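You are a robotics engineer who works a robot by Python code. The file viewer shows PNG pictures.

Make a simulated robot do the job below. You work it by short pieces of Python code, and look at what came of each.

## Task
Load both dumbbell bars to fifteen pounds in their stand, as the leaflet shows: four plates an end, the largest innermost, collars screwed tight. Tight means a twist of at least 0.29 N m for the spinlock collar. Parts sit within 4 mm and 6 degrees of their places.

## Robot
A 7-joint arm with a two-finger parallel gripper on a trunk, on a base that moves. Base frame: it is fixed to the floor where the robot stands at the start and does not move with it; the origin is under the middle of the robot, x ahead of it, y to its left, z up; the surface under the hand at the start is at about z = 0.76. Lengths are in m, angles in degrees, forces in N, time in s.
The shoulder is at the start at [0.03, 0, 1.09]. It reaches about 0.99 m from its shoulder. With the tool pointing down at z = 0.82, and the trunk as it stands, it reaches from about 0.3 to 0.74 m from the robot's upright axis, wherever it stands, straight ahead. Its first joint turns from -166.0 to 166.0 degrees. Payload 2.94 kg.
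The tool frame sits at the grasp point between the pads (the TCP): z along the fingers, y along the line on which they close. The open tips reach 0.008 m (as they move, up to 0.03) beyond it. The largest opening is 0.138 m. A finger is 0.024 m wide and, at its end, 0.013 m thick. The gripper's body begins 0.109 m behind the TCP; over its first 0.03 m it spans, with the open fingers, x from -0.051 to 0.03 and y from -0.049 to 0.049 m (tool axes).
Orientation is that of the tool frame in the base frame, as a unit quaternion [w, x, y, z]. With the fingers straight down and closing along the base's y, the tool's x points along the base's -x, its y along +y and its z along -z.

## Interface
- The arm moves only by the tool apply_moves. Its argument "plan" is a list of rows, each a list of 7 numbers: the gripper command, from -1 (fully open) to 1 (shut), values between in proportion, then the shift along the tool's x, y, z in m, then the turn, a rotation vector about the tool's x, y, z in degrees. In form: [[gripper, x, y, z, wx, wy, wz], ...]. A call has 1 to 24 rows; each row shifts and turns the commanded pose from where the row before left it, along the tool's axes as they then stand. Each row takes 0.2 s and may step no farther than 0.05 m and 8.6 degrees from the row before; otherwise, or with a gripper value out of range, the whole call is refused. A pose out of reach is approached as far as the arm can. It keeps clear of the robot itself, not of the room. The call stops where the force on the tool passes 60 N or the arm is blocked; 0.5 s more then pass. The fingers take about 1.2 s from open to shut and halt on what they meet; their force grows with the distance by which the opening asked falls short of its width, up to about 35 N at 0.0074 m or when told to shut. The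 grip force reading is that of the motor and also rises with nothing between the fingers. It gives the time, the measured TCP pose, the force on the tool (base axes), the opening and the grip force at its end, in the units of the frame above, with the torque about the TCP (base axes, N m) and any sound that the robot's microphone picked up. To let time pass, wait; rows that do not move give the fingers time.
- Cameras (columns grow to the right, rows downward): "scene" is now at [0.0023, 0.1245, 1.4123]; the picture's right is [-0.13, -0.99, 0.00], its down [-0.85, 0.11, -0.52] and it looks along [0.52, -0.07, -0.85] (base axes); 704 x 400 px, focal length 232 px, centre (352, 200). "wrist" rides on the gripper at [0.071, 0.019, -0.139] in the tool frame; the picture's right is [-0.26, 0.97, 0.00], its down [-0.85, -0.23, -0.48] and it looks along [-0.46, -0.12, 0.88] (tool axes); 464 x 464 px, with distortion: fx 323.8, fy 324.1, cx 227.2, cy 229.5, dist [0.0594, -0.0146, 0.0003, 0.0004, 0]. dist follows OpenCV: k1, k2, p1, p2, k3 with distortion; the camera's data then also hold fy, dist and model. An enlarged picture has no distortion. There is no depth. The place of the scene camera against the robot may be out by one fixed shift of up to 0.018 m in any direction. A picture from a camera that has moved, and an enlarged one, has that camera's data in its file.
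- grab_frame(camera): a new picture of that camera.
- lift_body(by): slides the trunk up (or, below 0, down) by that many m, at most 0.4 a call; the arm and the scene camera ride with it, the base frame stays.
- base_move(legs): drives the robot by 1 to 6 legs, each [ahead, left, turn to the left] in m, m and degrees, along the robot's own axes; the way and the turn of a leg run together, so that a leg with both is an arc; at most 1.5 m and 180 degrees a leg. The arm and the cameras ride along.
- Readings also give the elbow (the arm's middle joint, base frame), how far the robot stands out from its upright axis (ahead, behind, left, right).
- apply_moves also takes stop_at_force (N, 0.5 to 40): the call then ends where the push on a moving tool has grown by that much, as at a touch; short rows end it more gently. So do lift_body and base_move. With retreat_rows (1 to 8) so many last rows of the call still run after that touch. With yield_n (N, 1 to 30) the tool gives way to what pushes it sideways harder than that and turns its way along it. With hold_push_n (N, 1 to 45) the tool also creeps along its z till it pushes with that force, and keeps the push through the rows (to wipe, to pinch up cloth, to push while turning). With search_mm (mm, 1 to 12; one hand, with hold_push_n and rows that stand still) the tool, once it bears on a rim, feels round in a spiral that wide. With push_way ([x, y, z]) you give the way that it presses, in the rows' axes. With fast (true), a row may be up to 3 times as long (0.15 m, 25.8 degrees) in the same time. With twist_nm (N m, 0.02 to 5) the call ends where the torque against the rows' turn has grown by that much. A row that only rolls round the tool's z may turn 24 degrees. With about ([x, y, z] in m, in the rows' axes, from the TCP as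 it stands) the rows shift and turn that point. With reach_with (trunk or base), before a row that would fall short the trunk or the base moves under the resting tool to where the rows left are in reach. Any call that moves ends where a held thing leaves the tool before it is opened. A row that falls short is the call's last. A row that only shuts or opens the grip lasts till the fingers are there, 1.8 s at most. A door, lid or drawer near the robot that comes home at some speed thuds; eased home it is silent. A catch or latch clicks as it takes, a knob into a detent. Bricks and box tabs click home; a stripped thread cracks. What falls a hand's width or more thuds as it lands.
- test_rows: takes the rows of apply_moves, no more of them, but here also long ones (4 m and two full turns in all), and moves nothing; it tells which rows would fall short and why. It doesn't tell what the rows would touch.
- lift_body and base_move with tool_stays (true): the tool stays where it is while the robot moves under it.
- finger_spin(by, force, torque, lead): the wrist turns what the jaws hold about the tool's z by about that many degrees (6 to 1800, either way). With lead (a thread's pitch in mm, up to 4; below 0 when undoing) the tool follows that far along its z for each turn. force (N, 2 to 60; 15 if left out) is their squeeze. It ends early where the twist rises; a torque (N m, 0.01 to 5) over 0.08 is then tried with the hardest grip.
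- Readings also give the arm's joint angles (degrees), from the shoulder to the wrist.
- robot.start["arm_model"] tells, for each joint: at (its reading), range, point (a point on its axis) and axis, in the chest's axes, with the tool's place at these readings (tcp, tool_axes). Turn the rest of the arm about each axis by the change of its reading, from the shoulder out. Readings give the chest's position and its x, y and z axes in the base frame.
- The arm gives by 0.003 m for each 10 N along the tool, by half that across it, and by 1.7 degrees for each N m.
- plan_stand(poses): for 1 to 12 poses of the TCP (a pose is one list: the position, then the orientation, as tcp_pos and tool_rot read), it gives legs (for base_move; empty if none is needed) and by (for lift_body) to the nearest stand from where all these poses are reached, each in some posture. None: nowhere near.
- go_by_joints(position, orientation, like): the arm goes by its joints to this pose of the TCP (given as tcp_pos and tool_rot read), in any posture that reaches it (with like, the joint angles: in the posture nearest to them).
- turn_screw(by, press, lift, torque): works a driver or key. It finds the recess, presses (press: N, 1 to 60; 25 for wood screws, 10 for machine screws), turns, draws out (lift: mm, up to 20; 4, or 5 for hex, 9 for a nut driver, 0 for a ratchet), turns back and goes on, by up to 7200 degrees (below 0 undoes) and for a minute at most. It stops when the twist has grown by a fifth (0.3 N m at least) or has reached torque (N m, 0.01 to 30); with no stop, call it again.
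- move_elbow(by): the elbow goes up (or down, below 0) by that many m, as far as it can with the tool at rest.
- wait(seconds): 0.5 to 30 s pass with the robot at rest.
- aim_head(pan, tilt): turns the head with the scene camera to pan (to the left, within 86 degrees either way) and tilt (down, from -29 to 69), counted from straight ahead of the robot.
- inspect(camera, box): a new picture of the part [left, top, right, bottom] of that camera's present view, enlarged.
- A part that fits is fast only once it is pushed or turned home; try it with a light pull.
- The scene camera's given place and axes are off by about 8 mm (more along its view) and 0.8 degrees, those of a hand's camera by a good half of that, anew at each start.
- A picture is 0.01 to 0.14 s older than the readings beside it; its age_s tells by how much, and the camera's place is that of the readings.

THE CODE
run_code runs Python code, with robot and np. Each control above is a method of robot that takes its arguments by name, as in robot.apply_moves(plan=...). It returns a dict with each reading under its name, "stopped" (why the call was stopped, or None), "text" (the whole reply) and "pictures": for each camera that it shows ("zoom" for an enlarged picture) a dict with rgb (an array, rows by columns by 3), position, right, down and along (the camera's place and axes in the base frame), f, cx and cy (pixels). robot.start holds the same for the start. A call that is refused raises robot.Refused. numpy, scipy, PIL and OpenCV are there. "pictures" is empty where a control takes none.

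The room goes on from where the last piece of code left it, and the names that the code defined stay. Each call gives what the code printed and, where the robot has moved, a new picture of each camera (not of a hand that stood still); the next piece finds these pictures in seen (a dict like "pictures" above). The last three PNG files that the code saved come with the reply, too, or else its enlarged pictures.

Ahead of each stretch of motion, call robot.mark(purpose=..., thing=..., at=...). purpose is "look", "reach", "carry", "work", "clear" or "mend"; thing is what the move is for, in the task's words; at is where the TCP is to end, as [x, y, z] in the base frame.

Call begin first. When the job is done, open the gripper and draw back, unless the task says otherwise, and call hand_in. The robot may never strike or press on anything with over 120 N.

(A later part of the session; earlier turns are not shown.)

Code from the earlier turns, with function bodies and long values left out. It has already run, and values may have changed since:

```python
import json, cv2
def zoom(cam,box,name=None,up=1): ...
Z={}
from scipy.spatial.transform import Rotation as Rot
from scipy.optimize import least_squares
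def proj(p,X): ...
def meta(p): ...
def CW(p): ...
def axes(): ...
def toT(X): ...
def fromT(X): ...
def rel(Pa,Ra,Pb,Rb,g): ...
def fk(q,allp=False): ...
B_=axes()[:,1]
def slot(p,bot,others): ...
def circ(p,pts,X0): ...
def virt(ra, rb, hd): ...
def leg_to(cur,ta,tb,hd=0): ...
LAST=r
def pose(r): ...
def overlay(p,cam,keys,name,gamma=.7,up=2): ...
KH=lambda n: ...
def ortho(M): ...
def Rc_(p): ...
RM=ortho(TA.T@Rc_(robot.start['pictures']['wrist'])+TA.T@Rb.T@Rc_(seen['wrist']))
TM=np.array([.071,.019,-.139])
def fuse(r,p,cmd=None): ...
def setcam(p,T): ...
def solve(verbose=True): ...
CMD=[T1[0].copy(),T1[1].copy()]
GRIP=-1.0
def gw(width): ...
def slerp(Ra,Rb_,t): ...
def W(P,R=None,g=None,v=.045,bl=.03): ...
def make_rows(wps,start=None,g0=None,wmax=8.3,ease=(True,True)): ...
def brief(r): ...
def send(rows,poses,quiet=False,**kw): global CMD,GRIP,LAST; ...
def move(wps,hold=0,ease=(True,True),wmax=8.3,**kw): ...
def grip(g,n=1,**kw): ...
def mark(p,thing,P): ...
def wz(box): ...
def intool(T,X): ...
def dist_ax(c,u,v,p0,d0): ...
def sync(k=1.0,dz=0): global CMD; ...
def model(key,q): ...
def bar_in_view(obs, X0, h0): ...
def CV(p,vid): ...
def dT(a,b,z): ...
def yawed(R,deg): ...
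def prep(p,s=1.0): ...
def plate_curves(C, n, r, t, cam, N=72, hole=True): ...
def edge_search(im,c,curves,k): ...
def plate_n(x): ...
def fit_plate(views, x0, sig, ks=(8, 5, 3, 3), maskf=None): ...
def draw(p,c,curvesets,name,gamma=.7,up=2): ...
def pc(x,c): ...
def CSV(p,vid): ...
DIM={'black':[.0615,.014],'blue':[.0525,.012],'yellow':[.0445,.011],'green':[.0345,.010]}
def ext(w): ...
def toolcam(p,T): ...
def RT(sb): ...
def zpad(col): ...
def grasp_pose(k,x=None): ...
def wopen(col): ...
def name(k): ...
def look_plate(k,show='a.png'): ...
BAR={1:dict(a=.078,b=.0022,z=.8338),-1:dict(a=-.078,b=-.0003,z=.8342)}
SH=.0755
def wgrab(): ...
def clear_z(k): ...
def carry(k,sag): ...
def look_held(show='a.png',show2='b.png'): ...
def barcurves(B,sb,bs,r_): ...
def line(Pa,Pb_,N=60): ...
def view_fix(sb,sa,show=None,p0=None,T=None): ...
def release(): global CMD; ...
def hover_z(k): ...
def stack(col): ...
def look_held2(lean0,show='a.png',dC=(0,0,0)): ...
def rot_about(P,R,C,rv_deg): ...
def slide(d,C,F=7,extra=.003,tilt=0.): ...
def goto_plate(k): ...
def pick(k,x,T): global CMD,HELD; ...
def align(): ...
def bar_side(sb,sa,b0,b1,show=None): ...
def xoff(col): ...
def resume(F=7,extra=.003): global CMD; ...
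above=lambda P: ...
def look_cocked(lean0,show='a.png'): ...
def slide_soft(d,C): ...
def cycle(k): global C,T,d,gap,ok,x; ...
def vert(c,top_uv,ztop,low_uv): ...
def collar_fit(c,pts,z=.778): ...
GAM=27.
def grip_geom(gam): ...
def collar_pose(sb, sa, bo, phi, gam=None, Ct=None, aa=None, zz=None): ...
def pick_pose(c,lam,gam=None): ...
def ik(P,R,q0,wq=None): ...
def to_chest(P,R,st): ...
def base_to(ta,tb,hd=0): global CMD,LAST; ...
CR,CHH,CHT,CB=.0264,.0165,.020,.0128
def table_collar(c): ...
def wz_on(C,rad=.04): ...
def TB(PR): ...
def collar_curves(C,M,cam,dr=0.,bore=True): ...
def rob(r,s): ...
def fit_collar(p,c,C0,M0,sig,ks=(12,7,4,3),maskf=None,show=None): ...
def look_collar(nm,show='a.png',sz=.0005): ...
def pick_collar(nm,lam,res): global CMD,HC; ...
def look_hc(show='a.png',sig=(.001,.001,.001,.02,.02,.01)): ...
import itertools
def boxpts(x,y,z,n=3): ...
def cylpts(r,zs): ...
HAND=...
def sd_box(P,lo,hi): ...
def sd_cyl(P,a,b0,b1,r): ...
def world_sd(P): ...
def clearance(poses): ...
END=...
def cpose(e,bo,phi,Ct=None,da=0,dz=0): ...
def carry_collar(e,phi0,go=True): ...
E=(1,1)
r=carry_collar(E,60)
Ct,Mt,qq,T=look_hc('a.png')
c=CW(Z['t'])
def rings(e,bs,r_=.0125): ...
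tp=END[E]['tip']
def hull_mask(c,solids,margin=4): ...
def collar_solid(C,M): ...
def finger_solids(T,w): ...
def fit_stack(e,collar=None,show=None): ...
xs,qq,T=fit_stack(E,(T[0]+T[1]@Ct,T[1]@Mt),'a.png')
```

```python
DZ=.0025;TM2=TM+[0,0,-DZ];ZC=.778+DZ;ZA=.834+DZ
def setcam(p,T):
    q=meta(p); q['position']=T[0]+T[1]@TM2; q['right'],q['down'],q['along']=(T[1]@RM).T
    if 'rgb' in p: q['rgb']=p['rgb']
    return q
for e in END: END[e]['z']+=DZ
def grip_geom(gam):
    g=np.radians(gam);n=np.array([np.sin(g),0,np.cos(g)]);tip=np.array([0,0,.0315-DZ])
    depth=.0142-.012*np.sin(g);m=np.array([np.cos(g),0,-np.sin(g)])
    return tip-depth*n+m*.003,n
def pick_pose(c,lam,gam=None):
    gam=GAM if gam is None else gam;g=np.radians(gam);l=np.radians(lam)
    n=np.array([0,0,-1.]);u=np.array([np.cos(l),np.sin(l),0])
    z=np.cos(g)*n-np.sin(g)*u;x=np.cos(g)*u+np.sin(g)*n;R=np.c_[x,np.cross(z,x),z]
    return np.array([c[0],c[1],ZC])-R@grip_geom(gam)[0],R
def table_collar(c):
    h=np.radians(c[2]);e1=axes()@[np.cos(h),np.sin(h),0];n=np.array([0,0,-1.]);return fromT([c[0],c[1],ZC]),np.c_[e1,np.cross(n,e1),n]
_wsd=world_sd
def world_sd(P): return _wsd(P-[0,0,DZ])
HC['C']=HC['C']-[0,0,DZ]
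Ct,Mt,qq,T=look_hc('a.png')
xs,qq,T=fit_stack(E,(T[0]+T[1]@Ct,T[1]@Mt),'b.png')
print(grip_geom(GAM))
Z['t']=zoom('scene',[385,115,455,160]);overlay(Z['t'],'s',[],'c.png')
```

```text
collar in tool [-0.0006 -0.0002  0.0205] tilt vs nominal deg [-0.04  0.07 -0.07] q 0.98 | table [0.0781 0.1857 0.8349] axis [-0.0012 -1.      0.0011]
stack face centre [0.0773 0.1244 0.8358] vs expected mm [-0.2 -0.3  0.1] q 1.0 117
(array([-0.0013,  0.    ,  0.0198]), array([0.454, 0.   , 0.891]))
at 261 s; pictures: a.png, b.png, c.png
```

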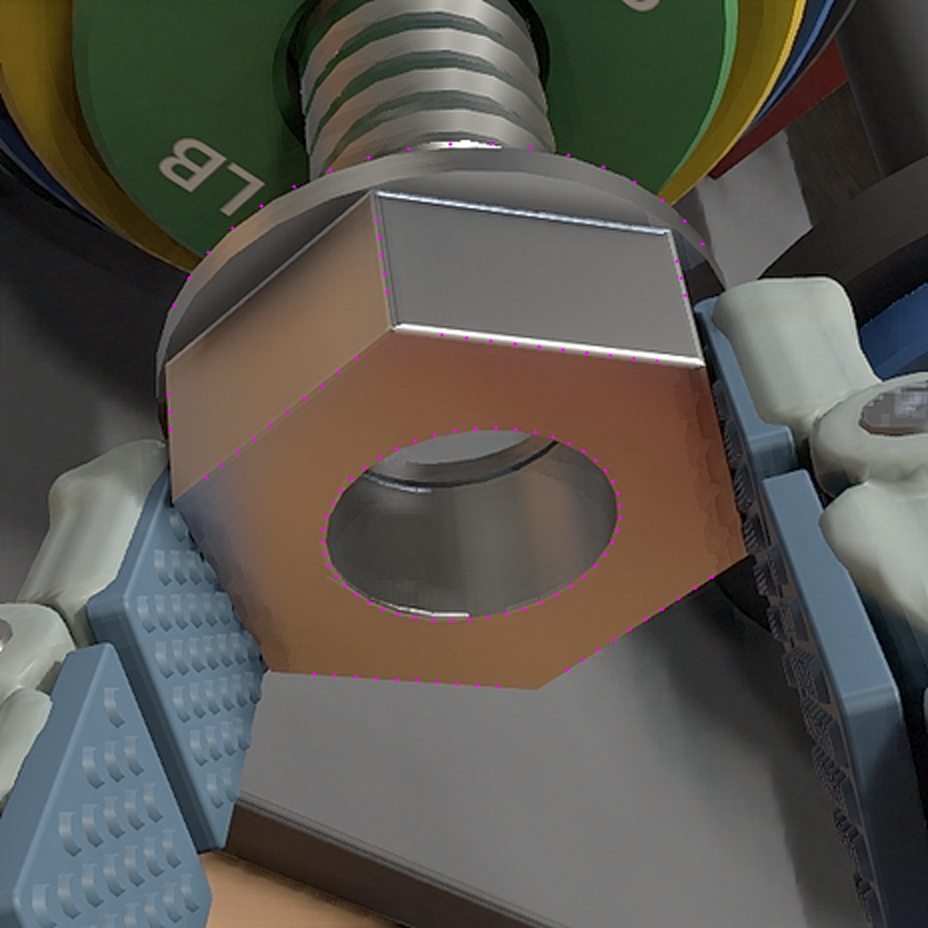

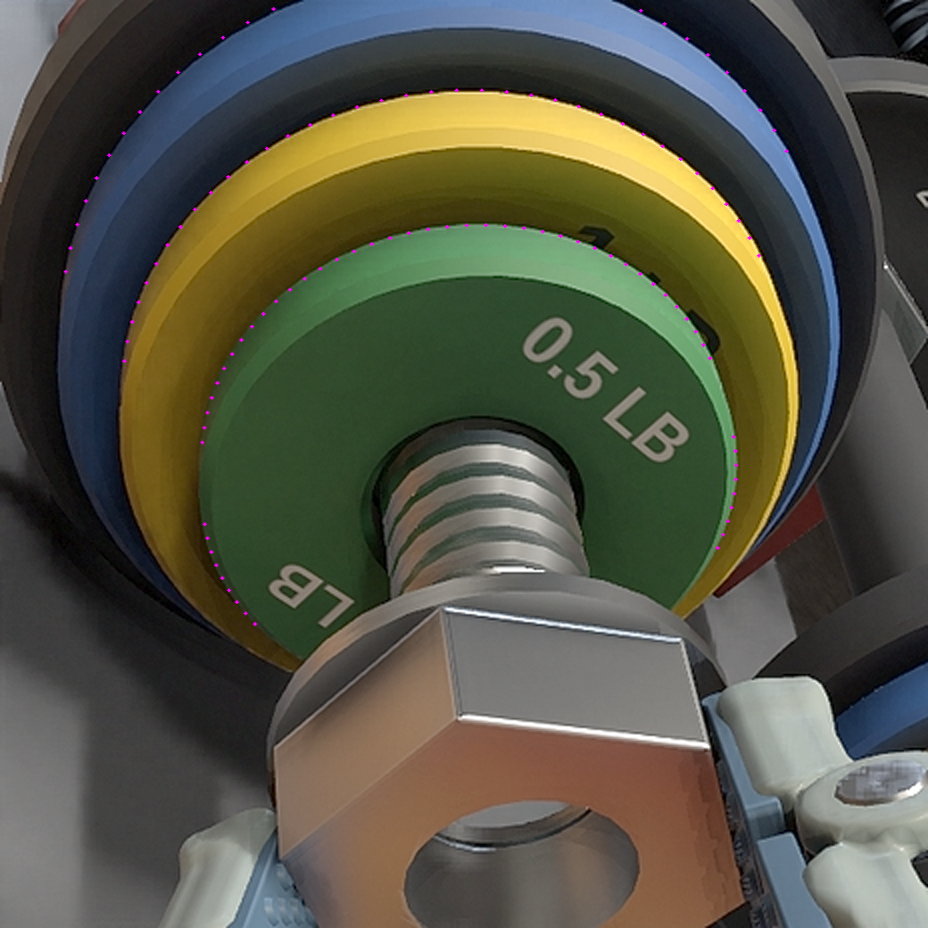

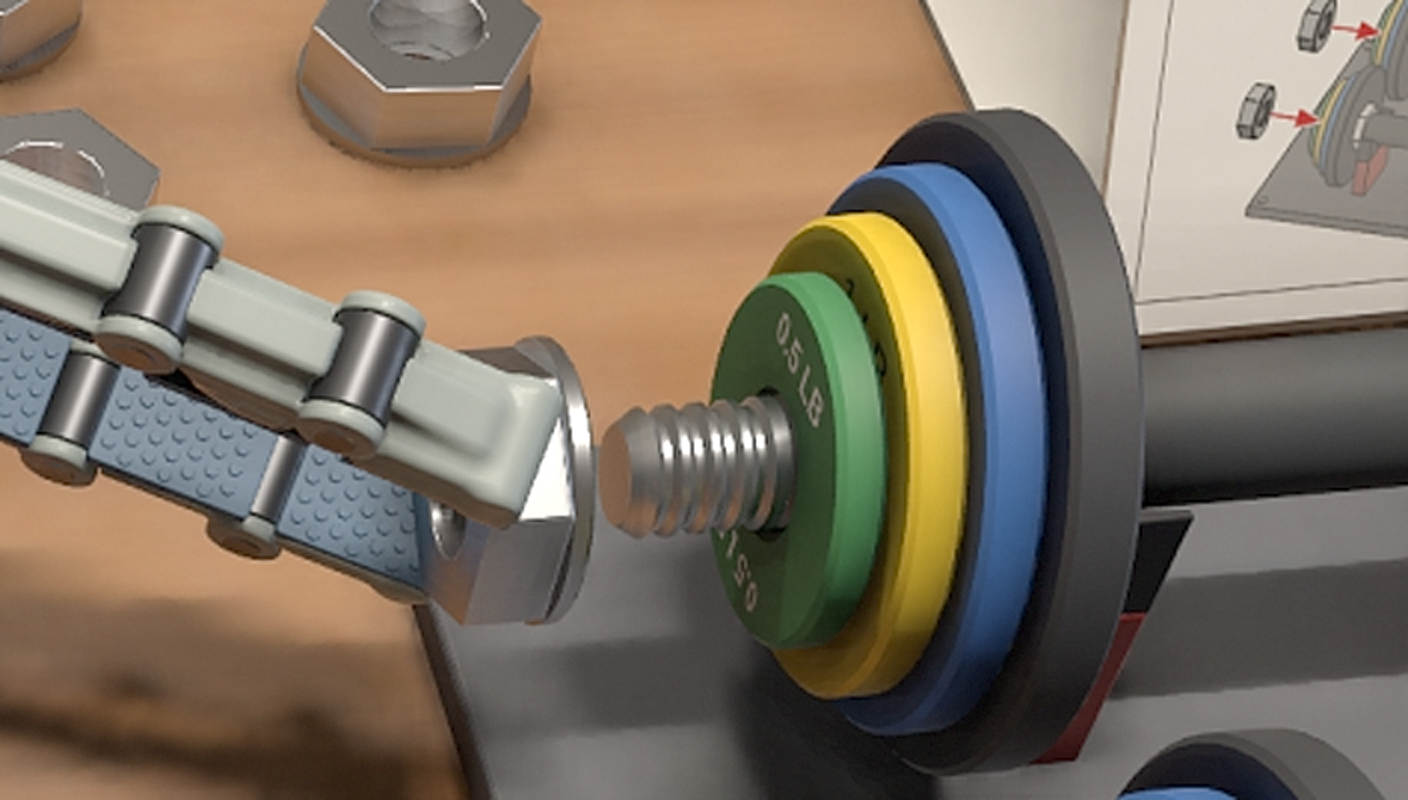

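```python
HC['C']=np.array([Ct[0],0,Ct[2]])
def hc_now():
    p0,T=wgrab();C=toT(T[0]+T[1]@HC['C']);return C,T
def set_on(e,xs,C,F=4,depth=.016):
    global CMD
    sb=e[0];d=np.array([xs[0]-C[0],0,xs[2]+.0008-C[2]]);g0=sb*C[1]-CHT-(sb*xs[1]+.0275);print('correction',(d*1e3).round(1),'gap',round(g0,4))
    P=CMD[0]+dT(*d);Pstart=P.copy()
    r=move([W(P+dT(0,-sb*.005,0),v=.005,bl=.001),W(P+dT(0,-sb*(g0-.001),0),v=.005,bl=0),W(P+dT(0,-sb*(g0+depth),0),v=.0016)],ease=(False,False),stop_at_force=F)
    Cn,T=hc_now()
    if r['stopped']: CMD[0]=CMD[0]+B_*((T[0]-CMD[0])@B_)
    print('collar at',Cn,'flange past the tip mm',round((sb*xs[1]+.0275-(sb*Cn[1]-CHT))*1e3,1));return r
C=toT(T[0]+T[1]@Ct)
r=set_on(E,xs,C)
Z['t']=zoom('scene',[385,115,455,160]);overlay(Z['t'],'s',[],'c.png')
```

```text
correction [-0.8  0.   1.7] gap 0.0138
t262.8 T [0.0858 0.1907 0.8404] err mm [-0.4 16.3 -0.7] deg [-0.02  0.07 -0.11] F [-0.7  0.6 -2.9] M [ 0.05 -0.03  0.02] w 0.0459 gf 34.2 stop: stopped in row 5: the force on the tool changed by as much as was asked; the commanded pose now lies on the row's line, as far along as the tool got {}
collar at [0.0774 0.1728 0.8361] flange past the tip mm -0.9
at 263 s; pictures: scene, wrist, c.png
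```

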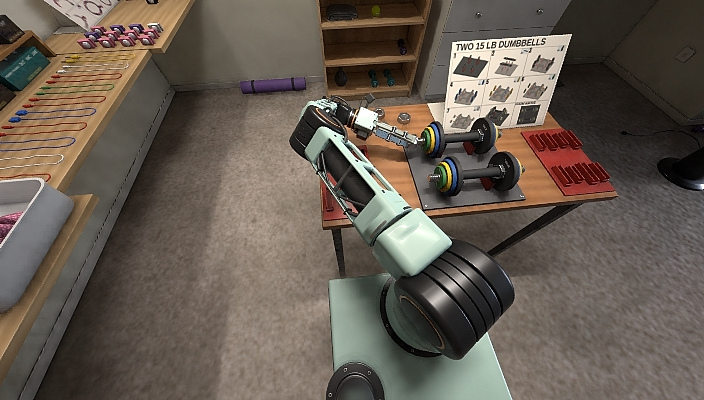

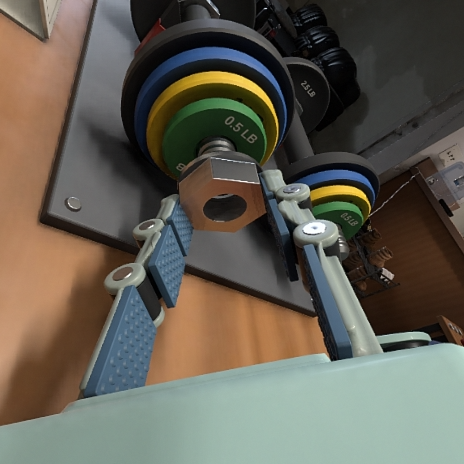

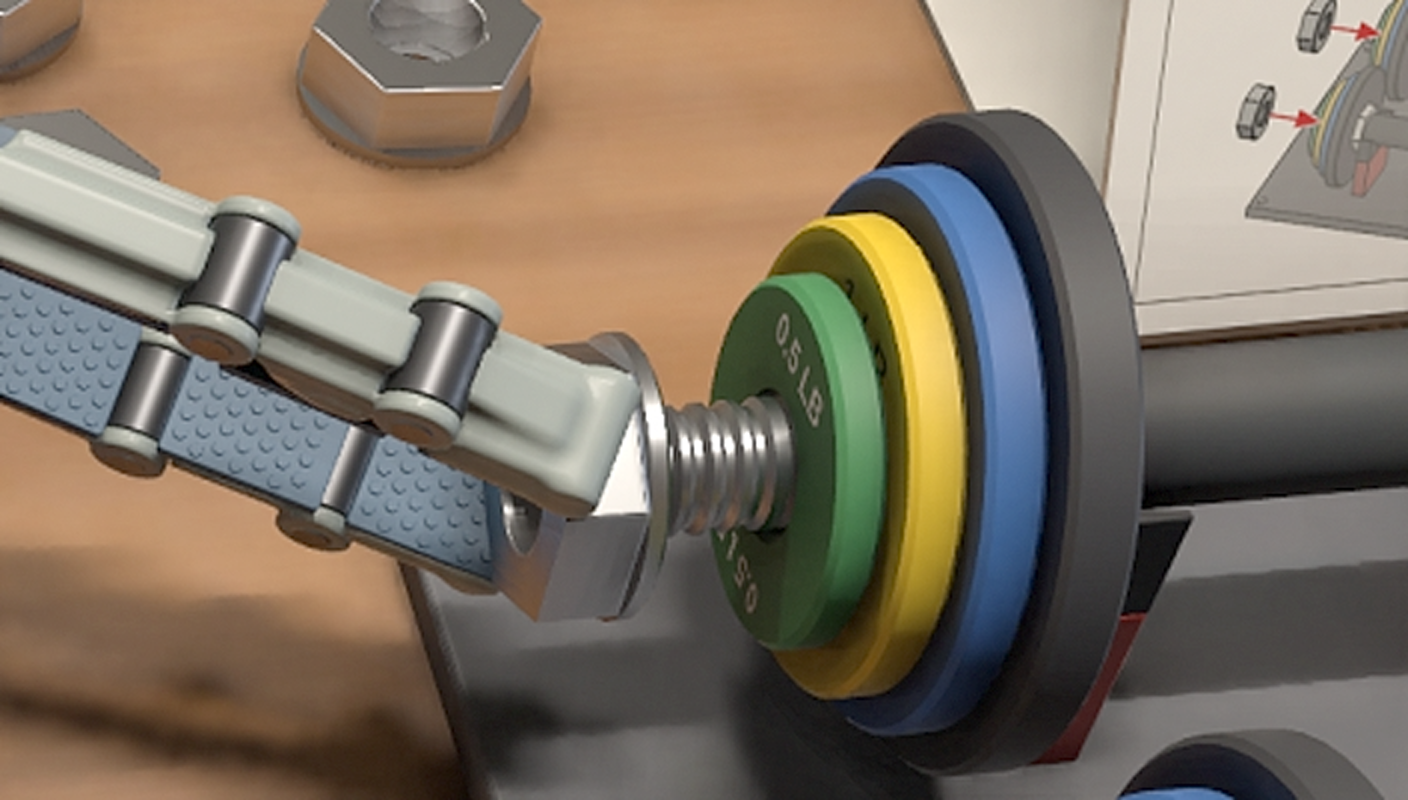

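```python
mark('work','spinlock collar',CMD[0]+dT(0,-.005,0))
r=move([W(CMD[0]+dT(0,-.006,0),v=.001)],ease=(False,False),stop_at_force=7)
Cn,T=hc_now();print(Cn,r['text'])
if r['stopped']: CMD[0]=CMD[0]+B_*((T[0]-CMD[0])@B_)
Z['t']=zoom('scene',[385,115,455,160]);overlay(Z['t'],'s',[],'c.png')
```

```text
t264.4 T [0.0859 0.1882 0.8421] err mm [-0.2  3.4  1. ] deg [ 0.31 -0.16  0.05] F [ 2.1  5.5 -3. ] M [ 0.06 -0.02 -0.07] w 0.0459 gf 33.9 stop: None {}
[0.0777 0.1702 0.8371] clock: 264.4
tcp_pos: [0.4197, 0.2368, 0.8421]
tool_rot: [0.614, 0.739, -0.265, 0.081]
contact_force: [1.0, 5.8, -3.0]
ft_torque: [0.06, -0.01, -0.07]
grip_width: 0.0459
finger_force: 33.9
joint angles: [-29.4, 88.7, -45.2, 51.0, -14.8, 93.6, -118.5]
elbow: [0.1716, 0.4637, 1.0726]
joints allow a turn about the tool's z of: [320.0, -60.0]
trunk travel left (down, up): [-0.311, 0.142]
robot x, y, heading: [-0.1465, 0.2357, 12.2]
stands out: [0.72, 0.283, 0.283, 0.283]
chest position: [-0.1444, 0.2371, 1.0919]
chest axes: [[0.9782, 0.2079, -0.0004], [-0.2079, 0.9782, -0.0004], [0.0004, 0.0004, 1.0]]
head pan, tilt: [-7.3, 58.6]
at 264 s; pictures: scene, wrist, c.png
```

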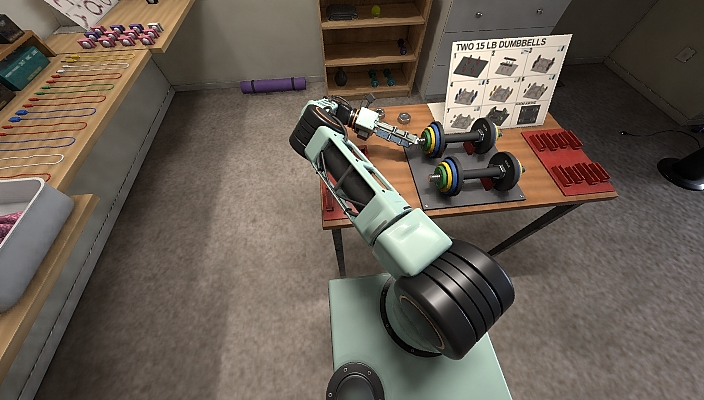

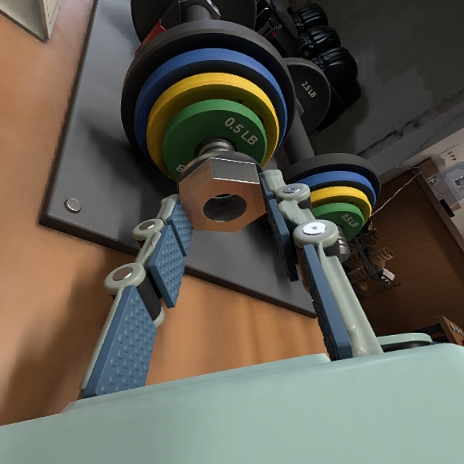

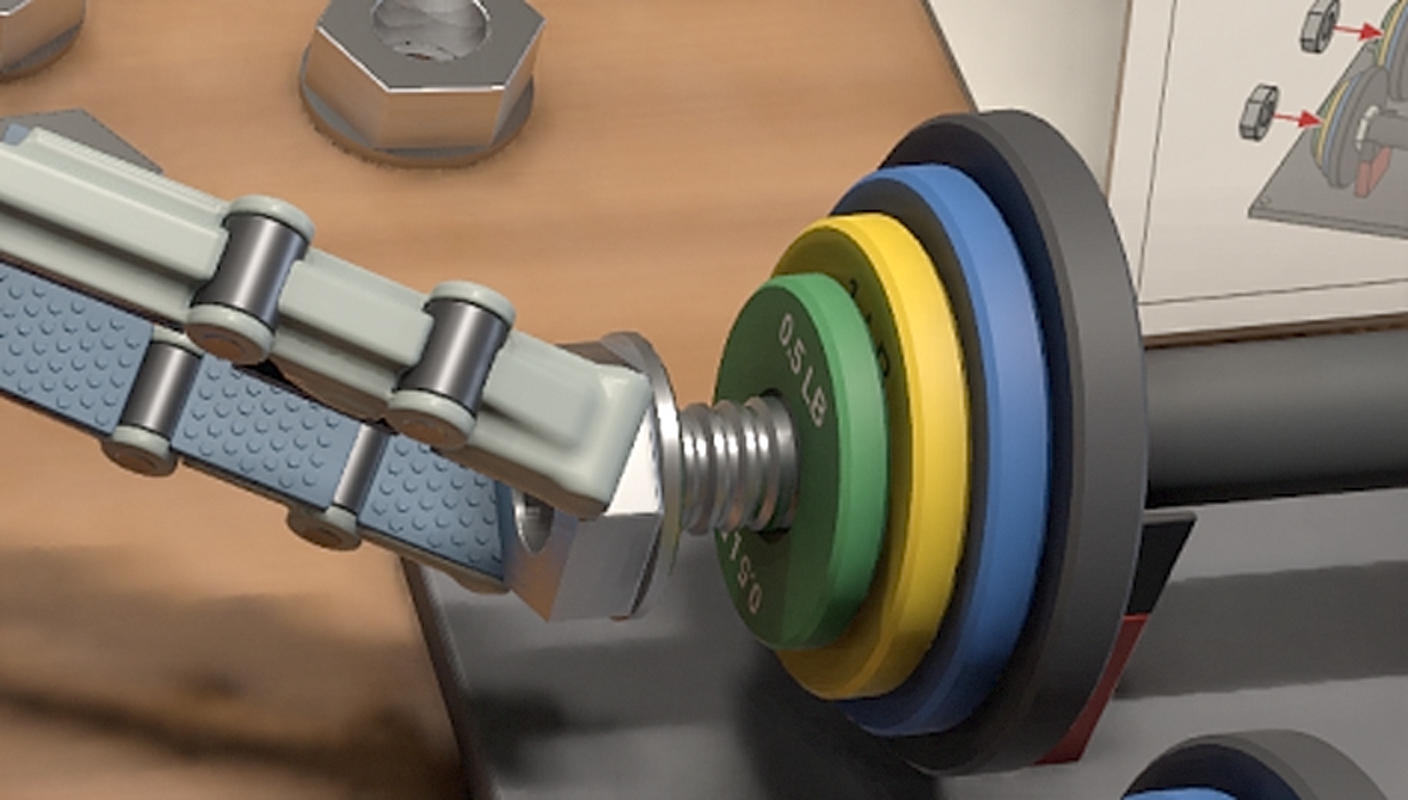

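```python
def status(e,show=True):
    Ct,Mt,qq,T=look_hc('a.png' if show else None)
    xs,q2,T=fit_stack(e,(T[0]+T[1]@Ct,T[1]@Mt),'b.png' if show else None)
    C=toT(T[0]+T[1]@Ct);print('off axis mm',(np.array([C[0]-xs[0],C[2]-xs[2]-.0008])*1e3).round(1),'flange to plate mm',round((e[0]*(C[1]-xs[1])-CHT)*1e3,2))
    return Ct,Mt,xs,C,T
Ct,Mt,xs,C,T=status(E)
```

```text
collar in tool [-0.0014 -0.0002  0.0208] tilt vs nominal deg [-0.11  0.06  0.01] q 0.96 | table [0.0771 0.1703 0.8365] axis [ 0.0001 -1.     -0.0012]
stack face centre [0.0779 0.1244 0.8362] vs expected mm [ 0.4 -0.3  0.5] q 0.96 113
off axis mm [-0.7 -0.5] flange to plate mm 25.95
at 264 s; pictures: a.png, b.png
```

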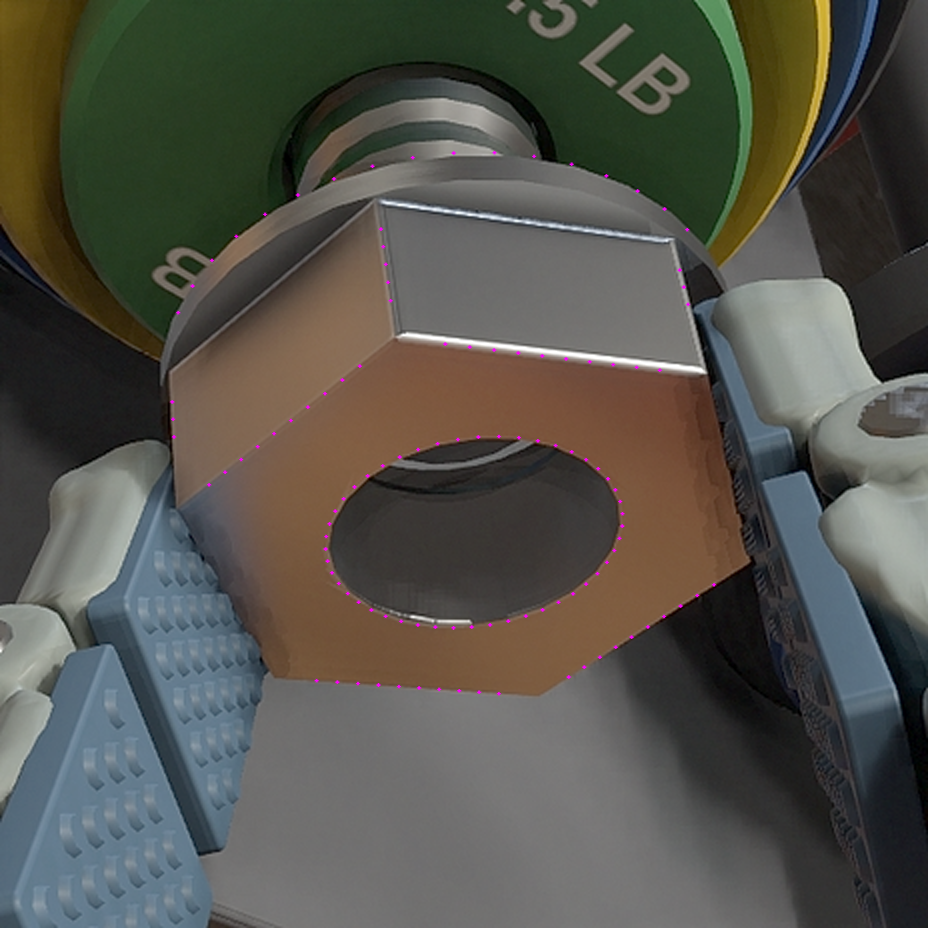

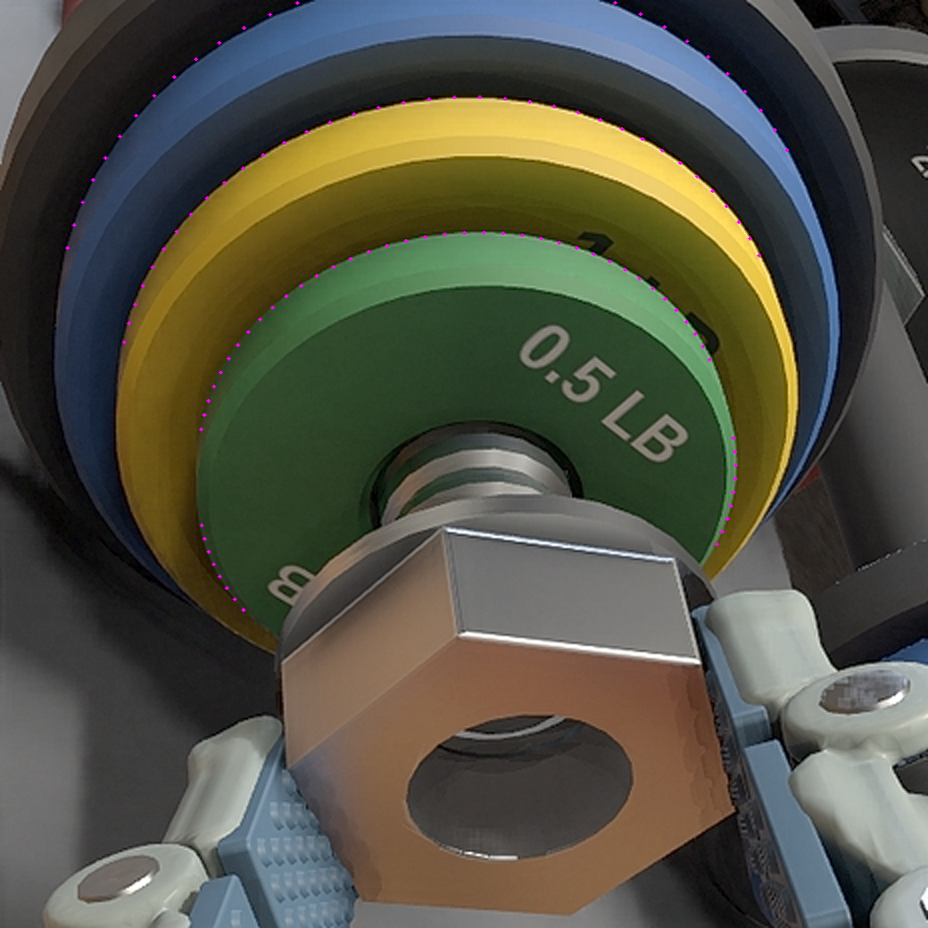

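```python
def arc(P,R,Cax,axis,deg,n,adv=0.,shift=None,g=None,prof=None):
    prof=np.ones(n) if prof is None else np.array(prof,float);fr=np.cumsum(prof)/prof.sum()
    rows=[];poses=[];Pp,Rp=P,R;shift=np.zeros(3) if shift is None else shift
    for i,f in enumerate(fr):
        Pn,Rn=rot_about(P,R,Cax,axis*deg*f);Pn=Pn+axis*adv*f+shift*min(1,(i+1)/2)
        rows.append(rel(Pp,Rp,Pn,Rn,GRIP if g is None else g));poses.append((Pn,Rn));Pp,Rp=Pn,Rn
    return rows,poses
HC['C']=np.array([Ct[0],0,Ct[2]]);NT=grip_geom(GAM)[1]
nax=-E[0]*B_
rows,poses=arc(CMD[0],CMD[1],CMD[0]+CMD[1]@HC['C'],nax,120,15,adv=.001,shift=dT(.0005,0,.0002),prof=[.6]+[1]*13+[.6])
print(max(np.linalg.norm(r_[4:]) for r_ in rows),robot.test_rows(plan=rows)['text'],clearance(poses))
r=send(rows,poses,hold_push_n=6,push_way=[float(v) for v in NT],twist_nm=.45);print(r['text'])
Ct,Mt,xs,C,T=status(E)
```

```text
8.450704225352132 every row is in reach {'table': (0.025, 'knuckle', 14), 'stand': (0.024, 'knuckle', 14), 'racks': (0.029, 'body', 14), 'dumbbells': (0.036, 'knuckle', 14), 'leaflet': (0.182, 'knuckle', 1)}
t267.9 T [0.068  0.1867 0.8405] err mm [-0.   3.  -0.9] deg [0.1  0.28 0.71] F [ 0.9  4.3 -2.7] M [-0.02  0.1   0.16] w 0.0459 gf 34.5 stop: None {}
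clock: 267.9
tcp_pos: [0.4025, 0.2318, 0.8405]
tool_rot: [0.047, -0.413, 0.667, -0.618]
contact_force: [0.0, 4.4, -2.7]
ft_torque: [-0.04, 0.09, 0.16]
grip_width: 0.0459
finger_force: 34.5
joint angles: [-72.9, 100.1, -67.4, 111.7, 13.0, 21.9, -16.1]
elbow: [-0.0538, 0.588, 1.0147]
joints allow a turn about the tool's z of: [100.0, -220.0]
trunk travel left (down, up): [-0.311, 0.142]
robot x, y, heading: [-0.1465, 0.2356, 12.2]
stands out: [0.574, 0.283, 0.394, 0.283]
chest position: [-0.1445, 0.237, 1.0919]
chest axes: [[0.9782, 0.2075, -0.0003], [-0.2075, 0.9782, -0.0004], [0.0002, 0.0005, 1.0]]
head pan, tilt: [-7.3, 58.6]
collar in tool [-0.0015 -0.0001  0.021 ] tilt vs nominal deg [-0.12  0.52 -0.06] q 0.95 | table [0.0775 0.169  0.8354] axis [ 0.0049 -1.      0.0003]
stack face centre [0.0767 0.125  0.835 ] vs expected mm [-0.8  0.3 -0.7] q 1.0 117
off axis mm [ 0.8 -0.4] flange to plate mm 23.94
at 268 s; pictures: scene, wrist, a.png, b.png
```

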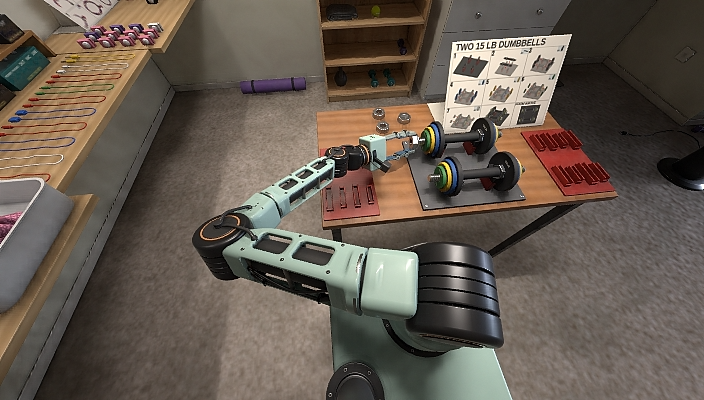

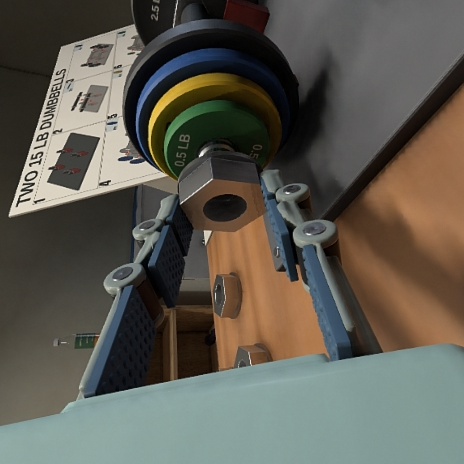

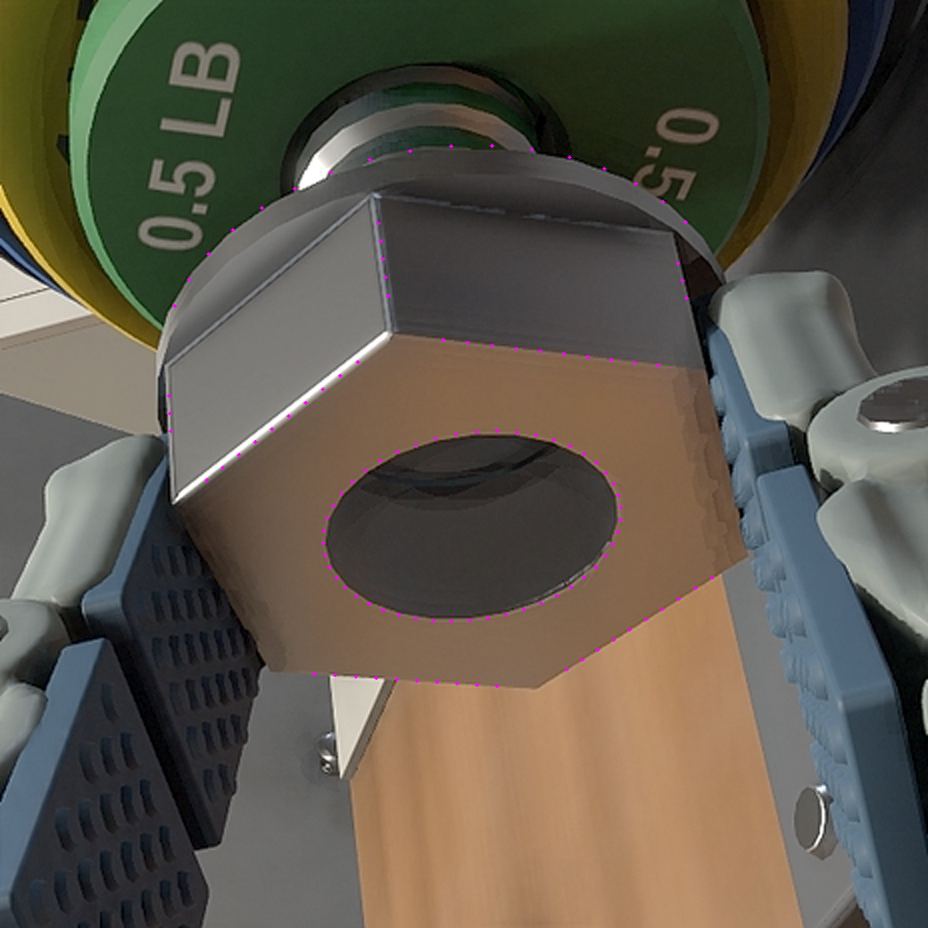

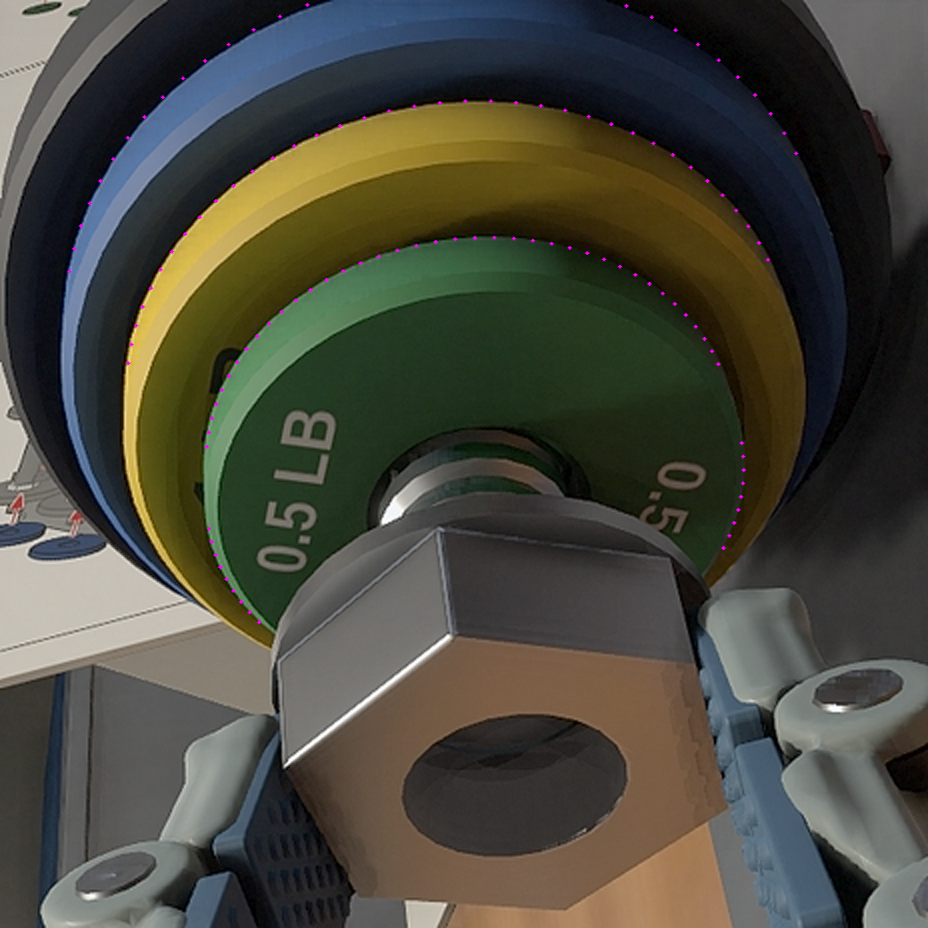

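```python
r=move([W(CMD[0]+dT(0,.0065,0),v=.0022)],ease=(False,False),hold=1)
Cn,T=hc_now();print(Cn)
```

```text
t268.8 T [0.068  0.1867 0.8405] err mm [-0.  -3.5 -0.9] deg [0.08 0.17 0.58] F [ 5.5 -6.1 -3.1] M [0.   0.01 0.29] w 0.0459 gf 34.1 stop: None {}
[0.0776 0.1687 0.8353]
at 269 s; pictures: scene, wrist
```

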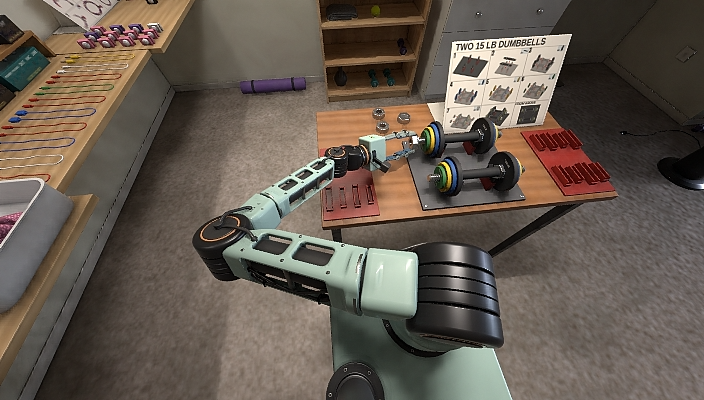

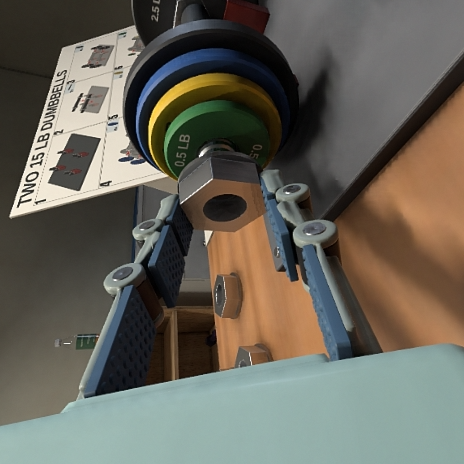

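```python
r=move([W(CMD[0]+dT(0,-.003,0),v=.004)],ease=(False,False),quiet=True)
OPEN=gw(.064);WANT=grip_geom(GAM)[0]
PROF=[.45,.9,1,1,1,1,.9,.45]
def swing_back(e,deg,Ctarget,quiet=False):
    # open, swing about the bar by -deg and end with the collar's outer face centre Ctarget (table frame) at the wanted place in the jaws
    global CMD
    nax=-e[0]*B_;Cc=CMD[0]+CMD[1]@WANT
    rows,poses=arc(CMD[0],CMD[1],Cc,nax,-deg,8,g=OPEN,prof=PROF,shift=Ctarget-Cc)
    return send([[OPEN,0,0,0,0,0,0]]+rows,[tuple(CMD)]+poses,fast=True,quiet=quiet)
r=swing_back(E,120,fromT([.0775,.169,.8362]))
print(r['joint angles'],r['elbow'])
HC['C']=WANT.copy()
Ct,Mt,xs,C,T=status(E)
```

```text
t272.1 T [0.0847 0.1865 0.8418] err mm [-1.6  0.4  0.5] deg [ 0.03  0.15 -0.18] F [-0.5 -0.2 -0.1] M [0.01 0.01 0.04] w 0.0645 gf 0.0 stop: None {}
[-27.7, 87.2, -40.2, 51.3, -19.7, 94.1, -116.2] [0.1763, 0.4533, 1.0855]
collar in tool [-0.0003 -0.0015  0.0199] tilt vs nominal deg [-0.    0.11 -0.16] q 0.95 | table [0.0775 0.1686 0.8362] axis [ 0.0002 -1.      0.0002]
stack face centre [0.078  0.1246 0.8359] vs expected mm [ 0.5 -0.1  0.2] q 0.99 113
off axis mm [-0.5 -0.6] flange to plate mm 23.96
at 272 s; pictures: scene, wrist, a.png, b.png
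```

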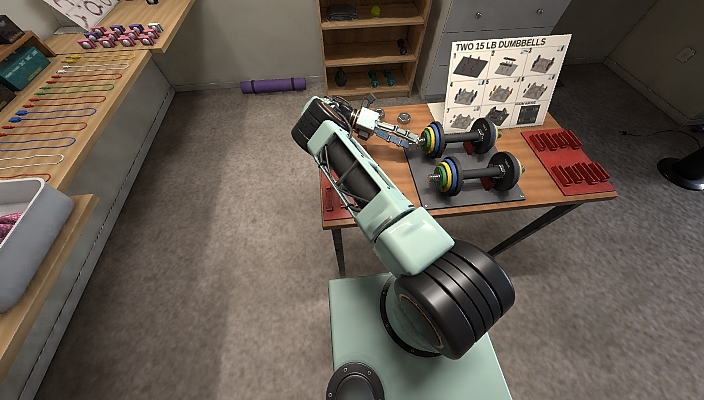

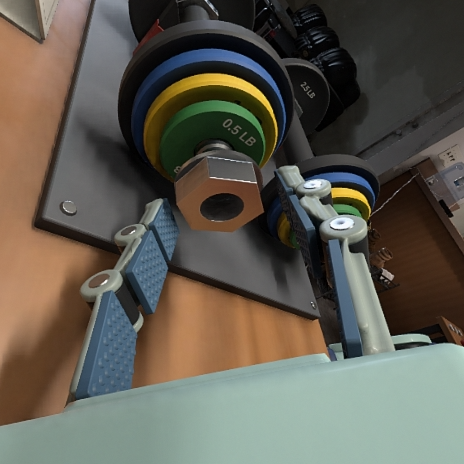

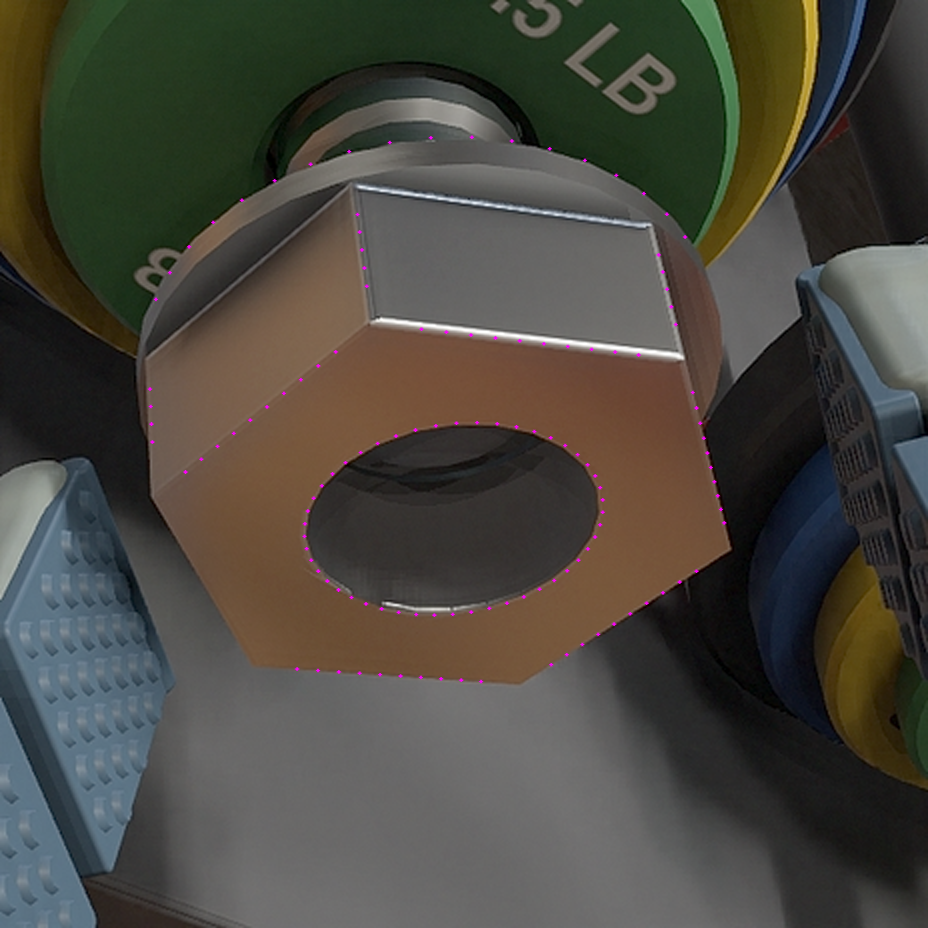

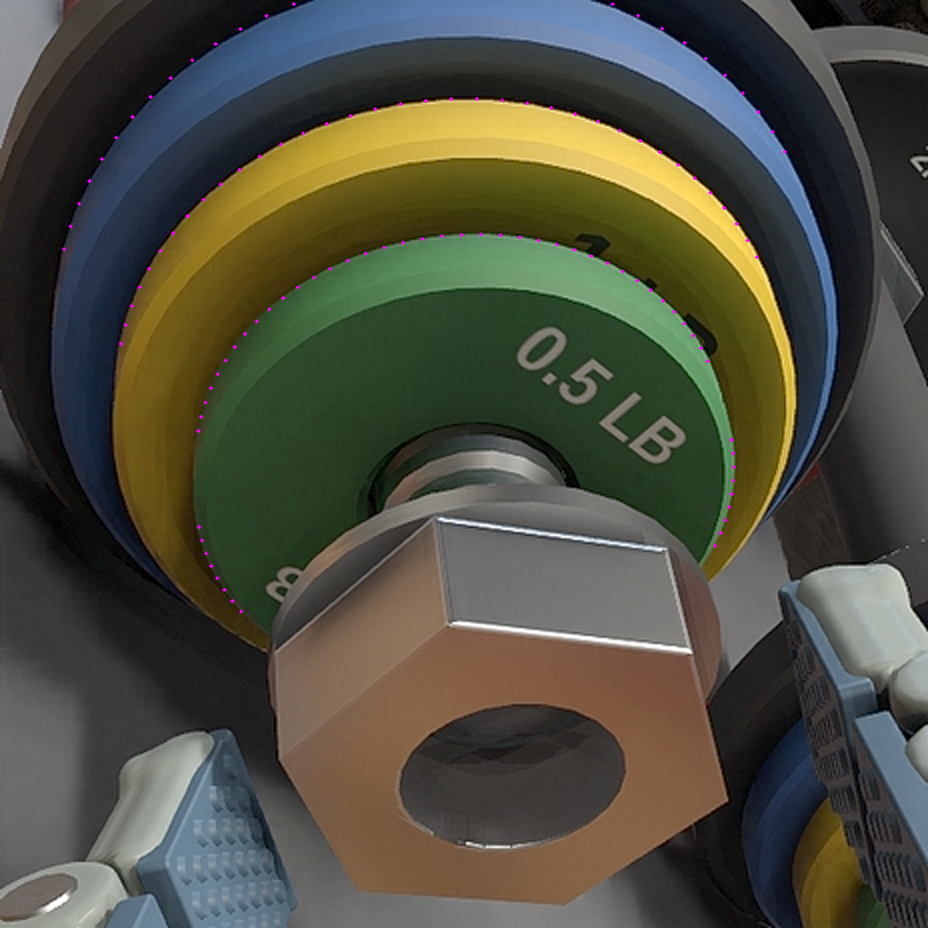

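```python
import io,contextlib
def qstatus(e):
    with contextlib.redirect_stdout(io.StringIO()):
        Ct,Mt,qq,T=look_hc(None,sig=(.0015,.0015,.0015,.004,.004,.03))
        xs,q2,T=fit_stack(e,(T[0]+T[1]@Ct,T[1]@Mt),None)
    C=toT(T[0]+T[1]@Ct);ph=np.degrees(Rot.from_matrix(HC['M'].T@Mt).as_rotvec()[2])
    return dict(Ct=Ct,C=C,xs=xs,gap=e[0]*(C[1]-xs[1])-CHT,ph=ph,q=qq,q2=q2,T=T)
LEAD=.002/120;RUN=gw(.041);BIAS=np.zeros(3)
PROF2=[.4,.8,1,1,1,1,1,1,.8,.4]
def fline(r): return 'F %s M %s w %.4f gf %.0f stop %s'%((np.array(r['contact_force'])@axes()).round(1),(np.array(r['ft_torque'])@axes()).round(2),r['grip_width'],r['finger_force'],r['stopped'])
def stroke(e,s,deg=120):
    global CMD,BIAS
    assert s['q']>.75 and abs(s['ph'])<6 and np.abs(s['Ct']-WANT).max()<.004,'collar not as expected'
    nax=-e[0]*B_;err=s['Ct']-WANT;rows=[];poses=[];P,R=CMD;Ct=s['Ct'].copy()
    if abs(err[1])>.0009 or abs(err@NT)>.0012 or np.linalg.norm(err)>.002:
        P=P+R@err;rows.append(rel(CMD[0],R,P,R,GRIP));poses.append((P,R));Ct=WANT.copy()
    rows.append([RUN,0,0,0,0,0,0]);poses.append((P,R));Ct[1]=0
    r2,p2=arc(P,R,P+R@Ct,nax,deg,10,adv=LEAD*deg,g=RUN,prof=PROF2)
    r=send(rows+r2,poses+p2,fast=True,quiet=True);print('  stroke:',fline(r),'elbow z',r['elbow'][2])
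    assert not r['stopped']
    return r
def run_strokes(e,n,s=None):
    for i in range(n):
        s=s or qstatus(e)
        print('gap %.2f'%(s['gap']*1e3),'in jaws off',((s['Ct']-WANT)*1e3).round(1),'phase %.1f'%s['ph'],'q %.2f %.2f'%(s['q'],s['q2']),'C',s['C'])
        if s['gap']<.0032: break
        stroke(e,s)
        r=swing_back(e,120,CMD[0]+CMD[1]@WANT,quiet=True);assert not r['stopped']
        s=None
    return s or qstatus(e)
s=run_strokes(E,2);print(s['gap'],s['Ct']-WANT,s['ph'])
```

```text
gap 23.95 in jaws off [ 1.  -1.5  0.1] phase -0.4 q 0.93 0.99 C [0.0774 0.1686 0.8362]
  stroke: F [ 0.3  2.  -0.8] M [-0.15  0.03  0.16] w 0.0459 gf 20 stop None elbow z 1.017
gap 21.41 in jaws off [-1.5  0.1 -0.7] phase 0.0 q 0.96 0.98 C [0.0768 0.1652 0.8355]
  stroke: F [ 3.3 -3.   0.7] M [-0.06  0.03  0.21] w 0.0460 gf 21 stop None elbow z 1.0191
0.019852291693389163 [0.0003 0.0002 0.0004] -0.04138403354528042
at 284 s; pictures: scene, wrist, 527_zoom.png, 532_zoom.png, 535_zoom.png
```

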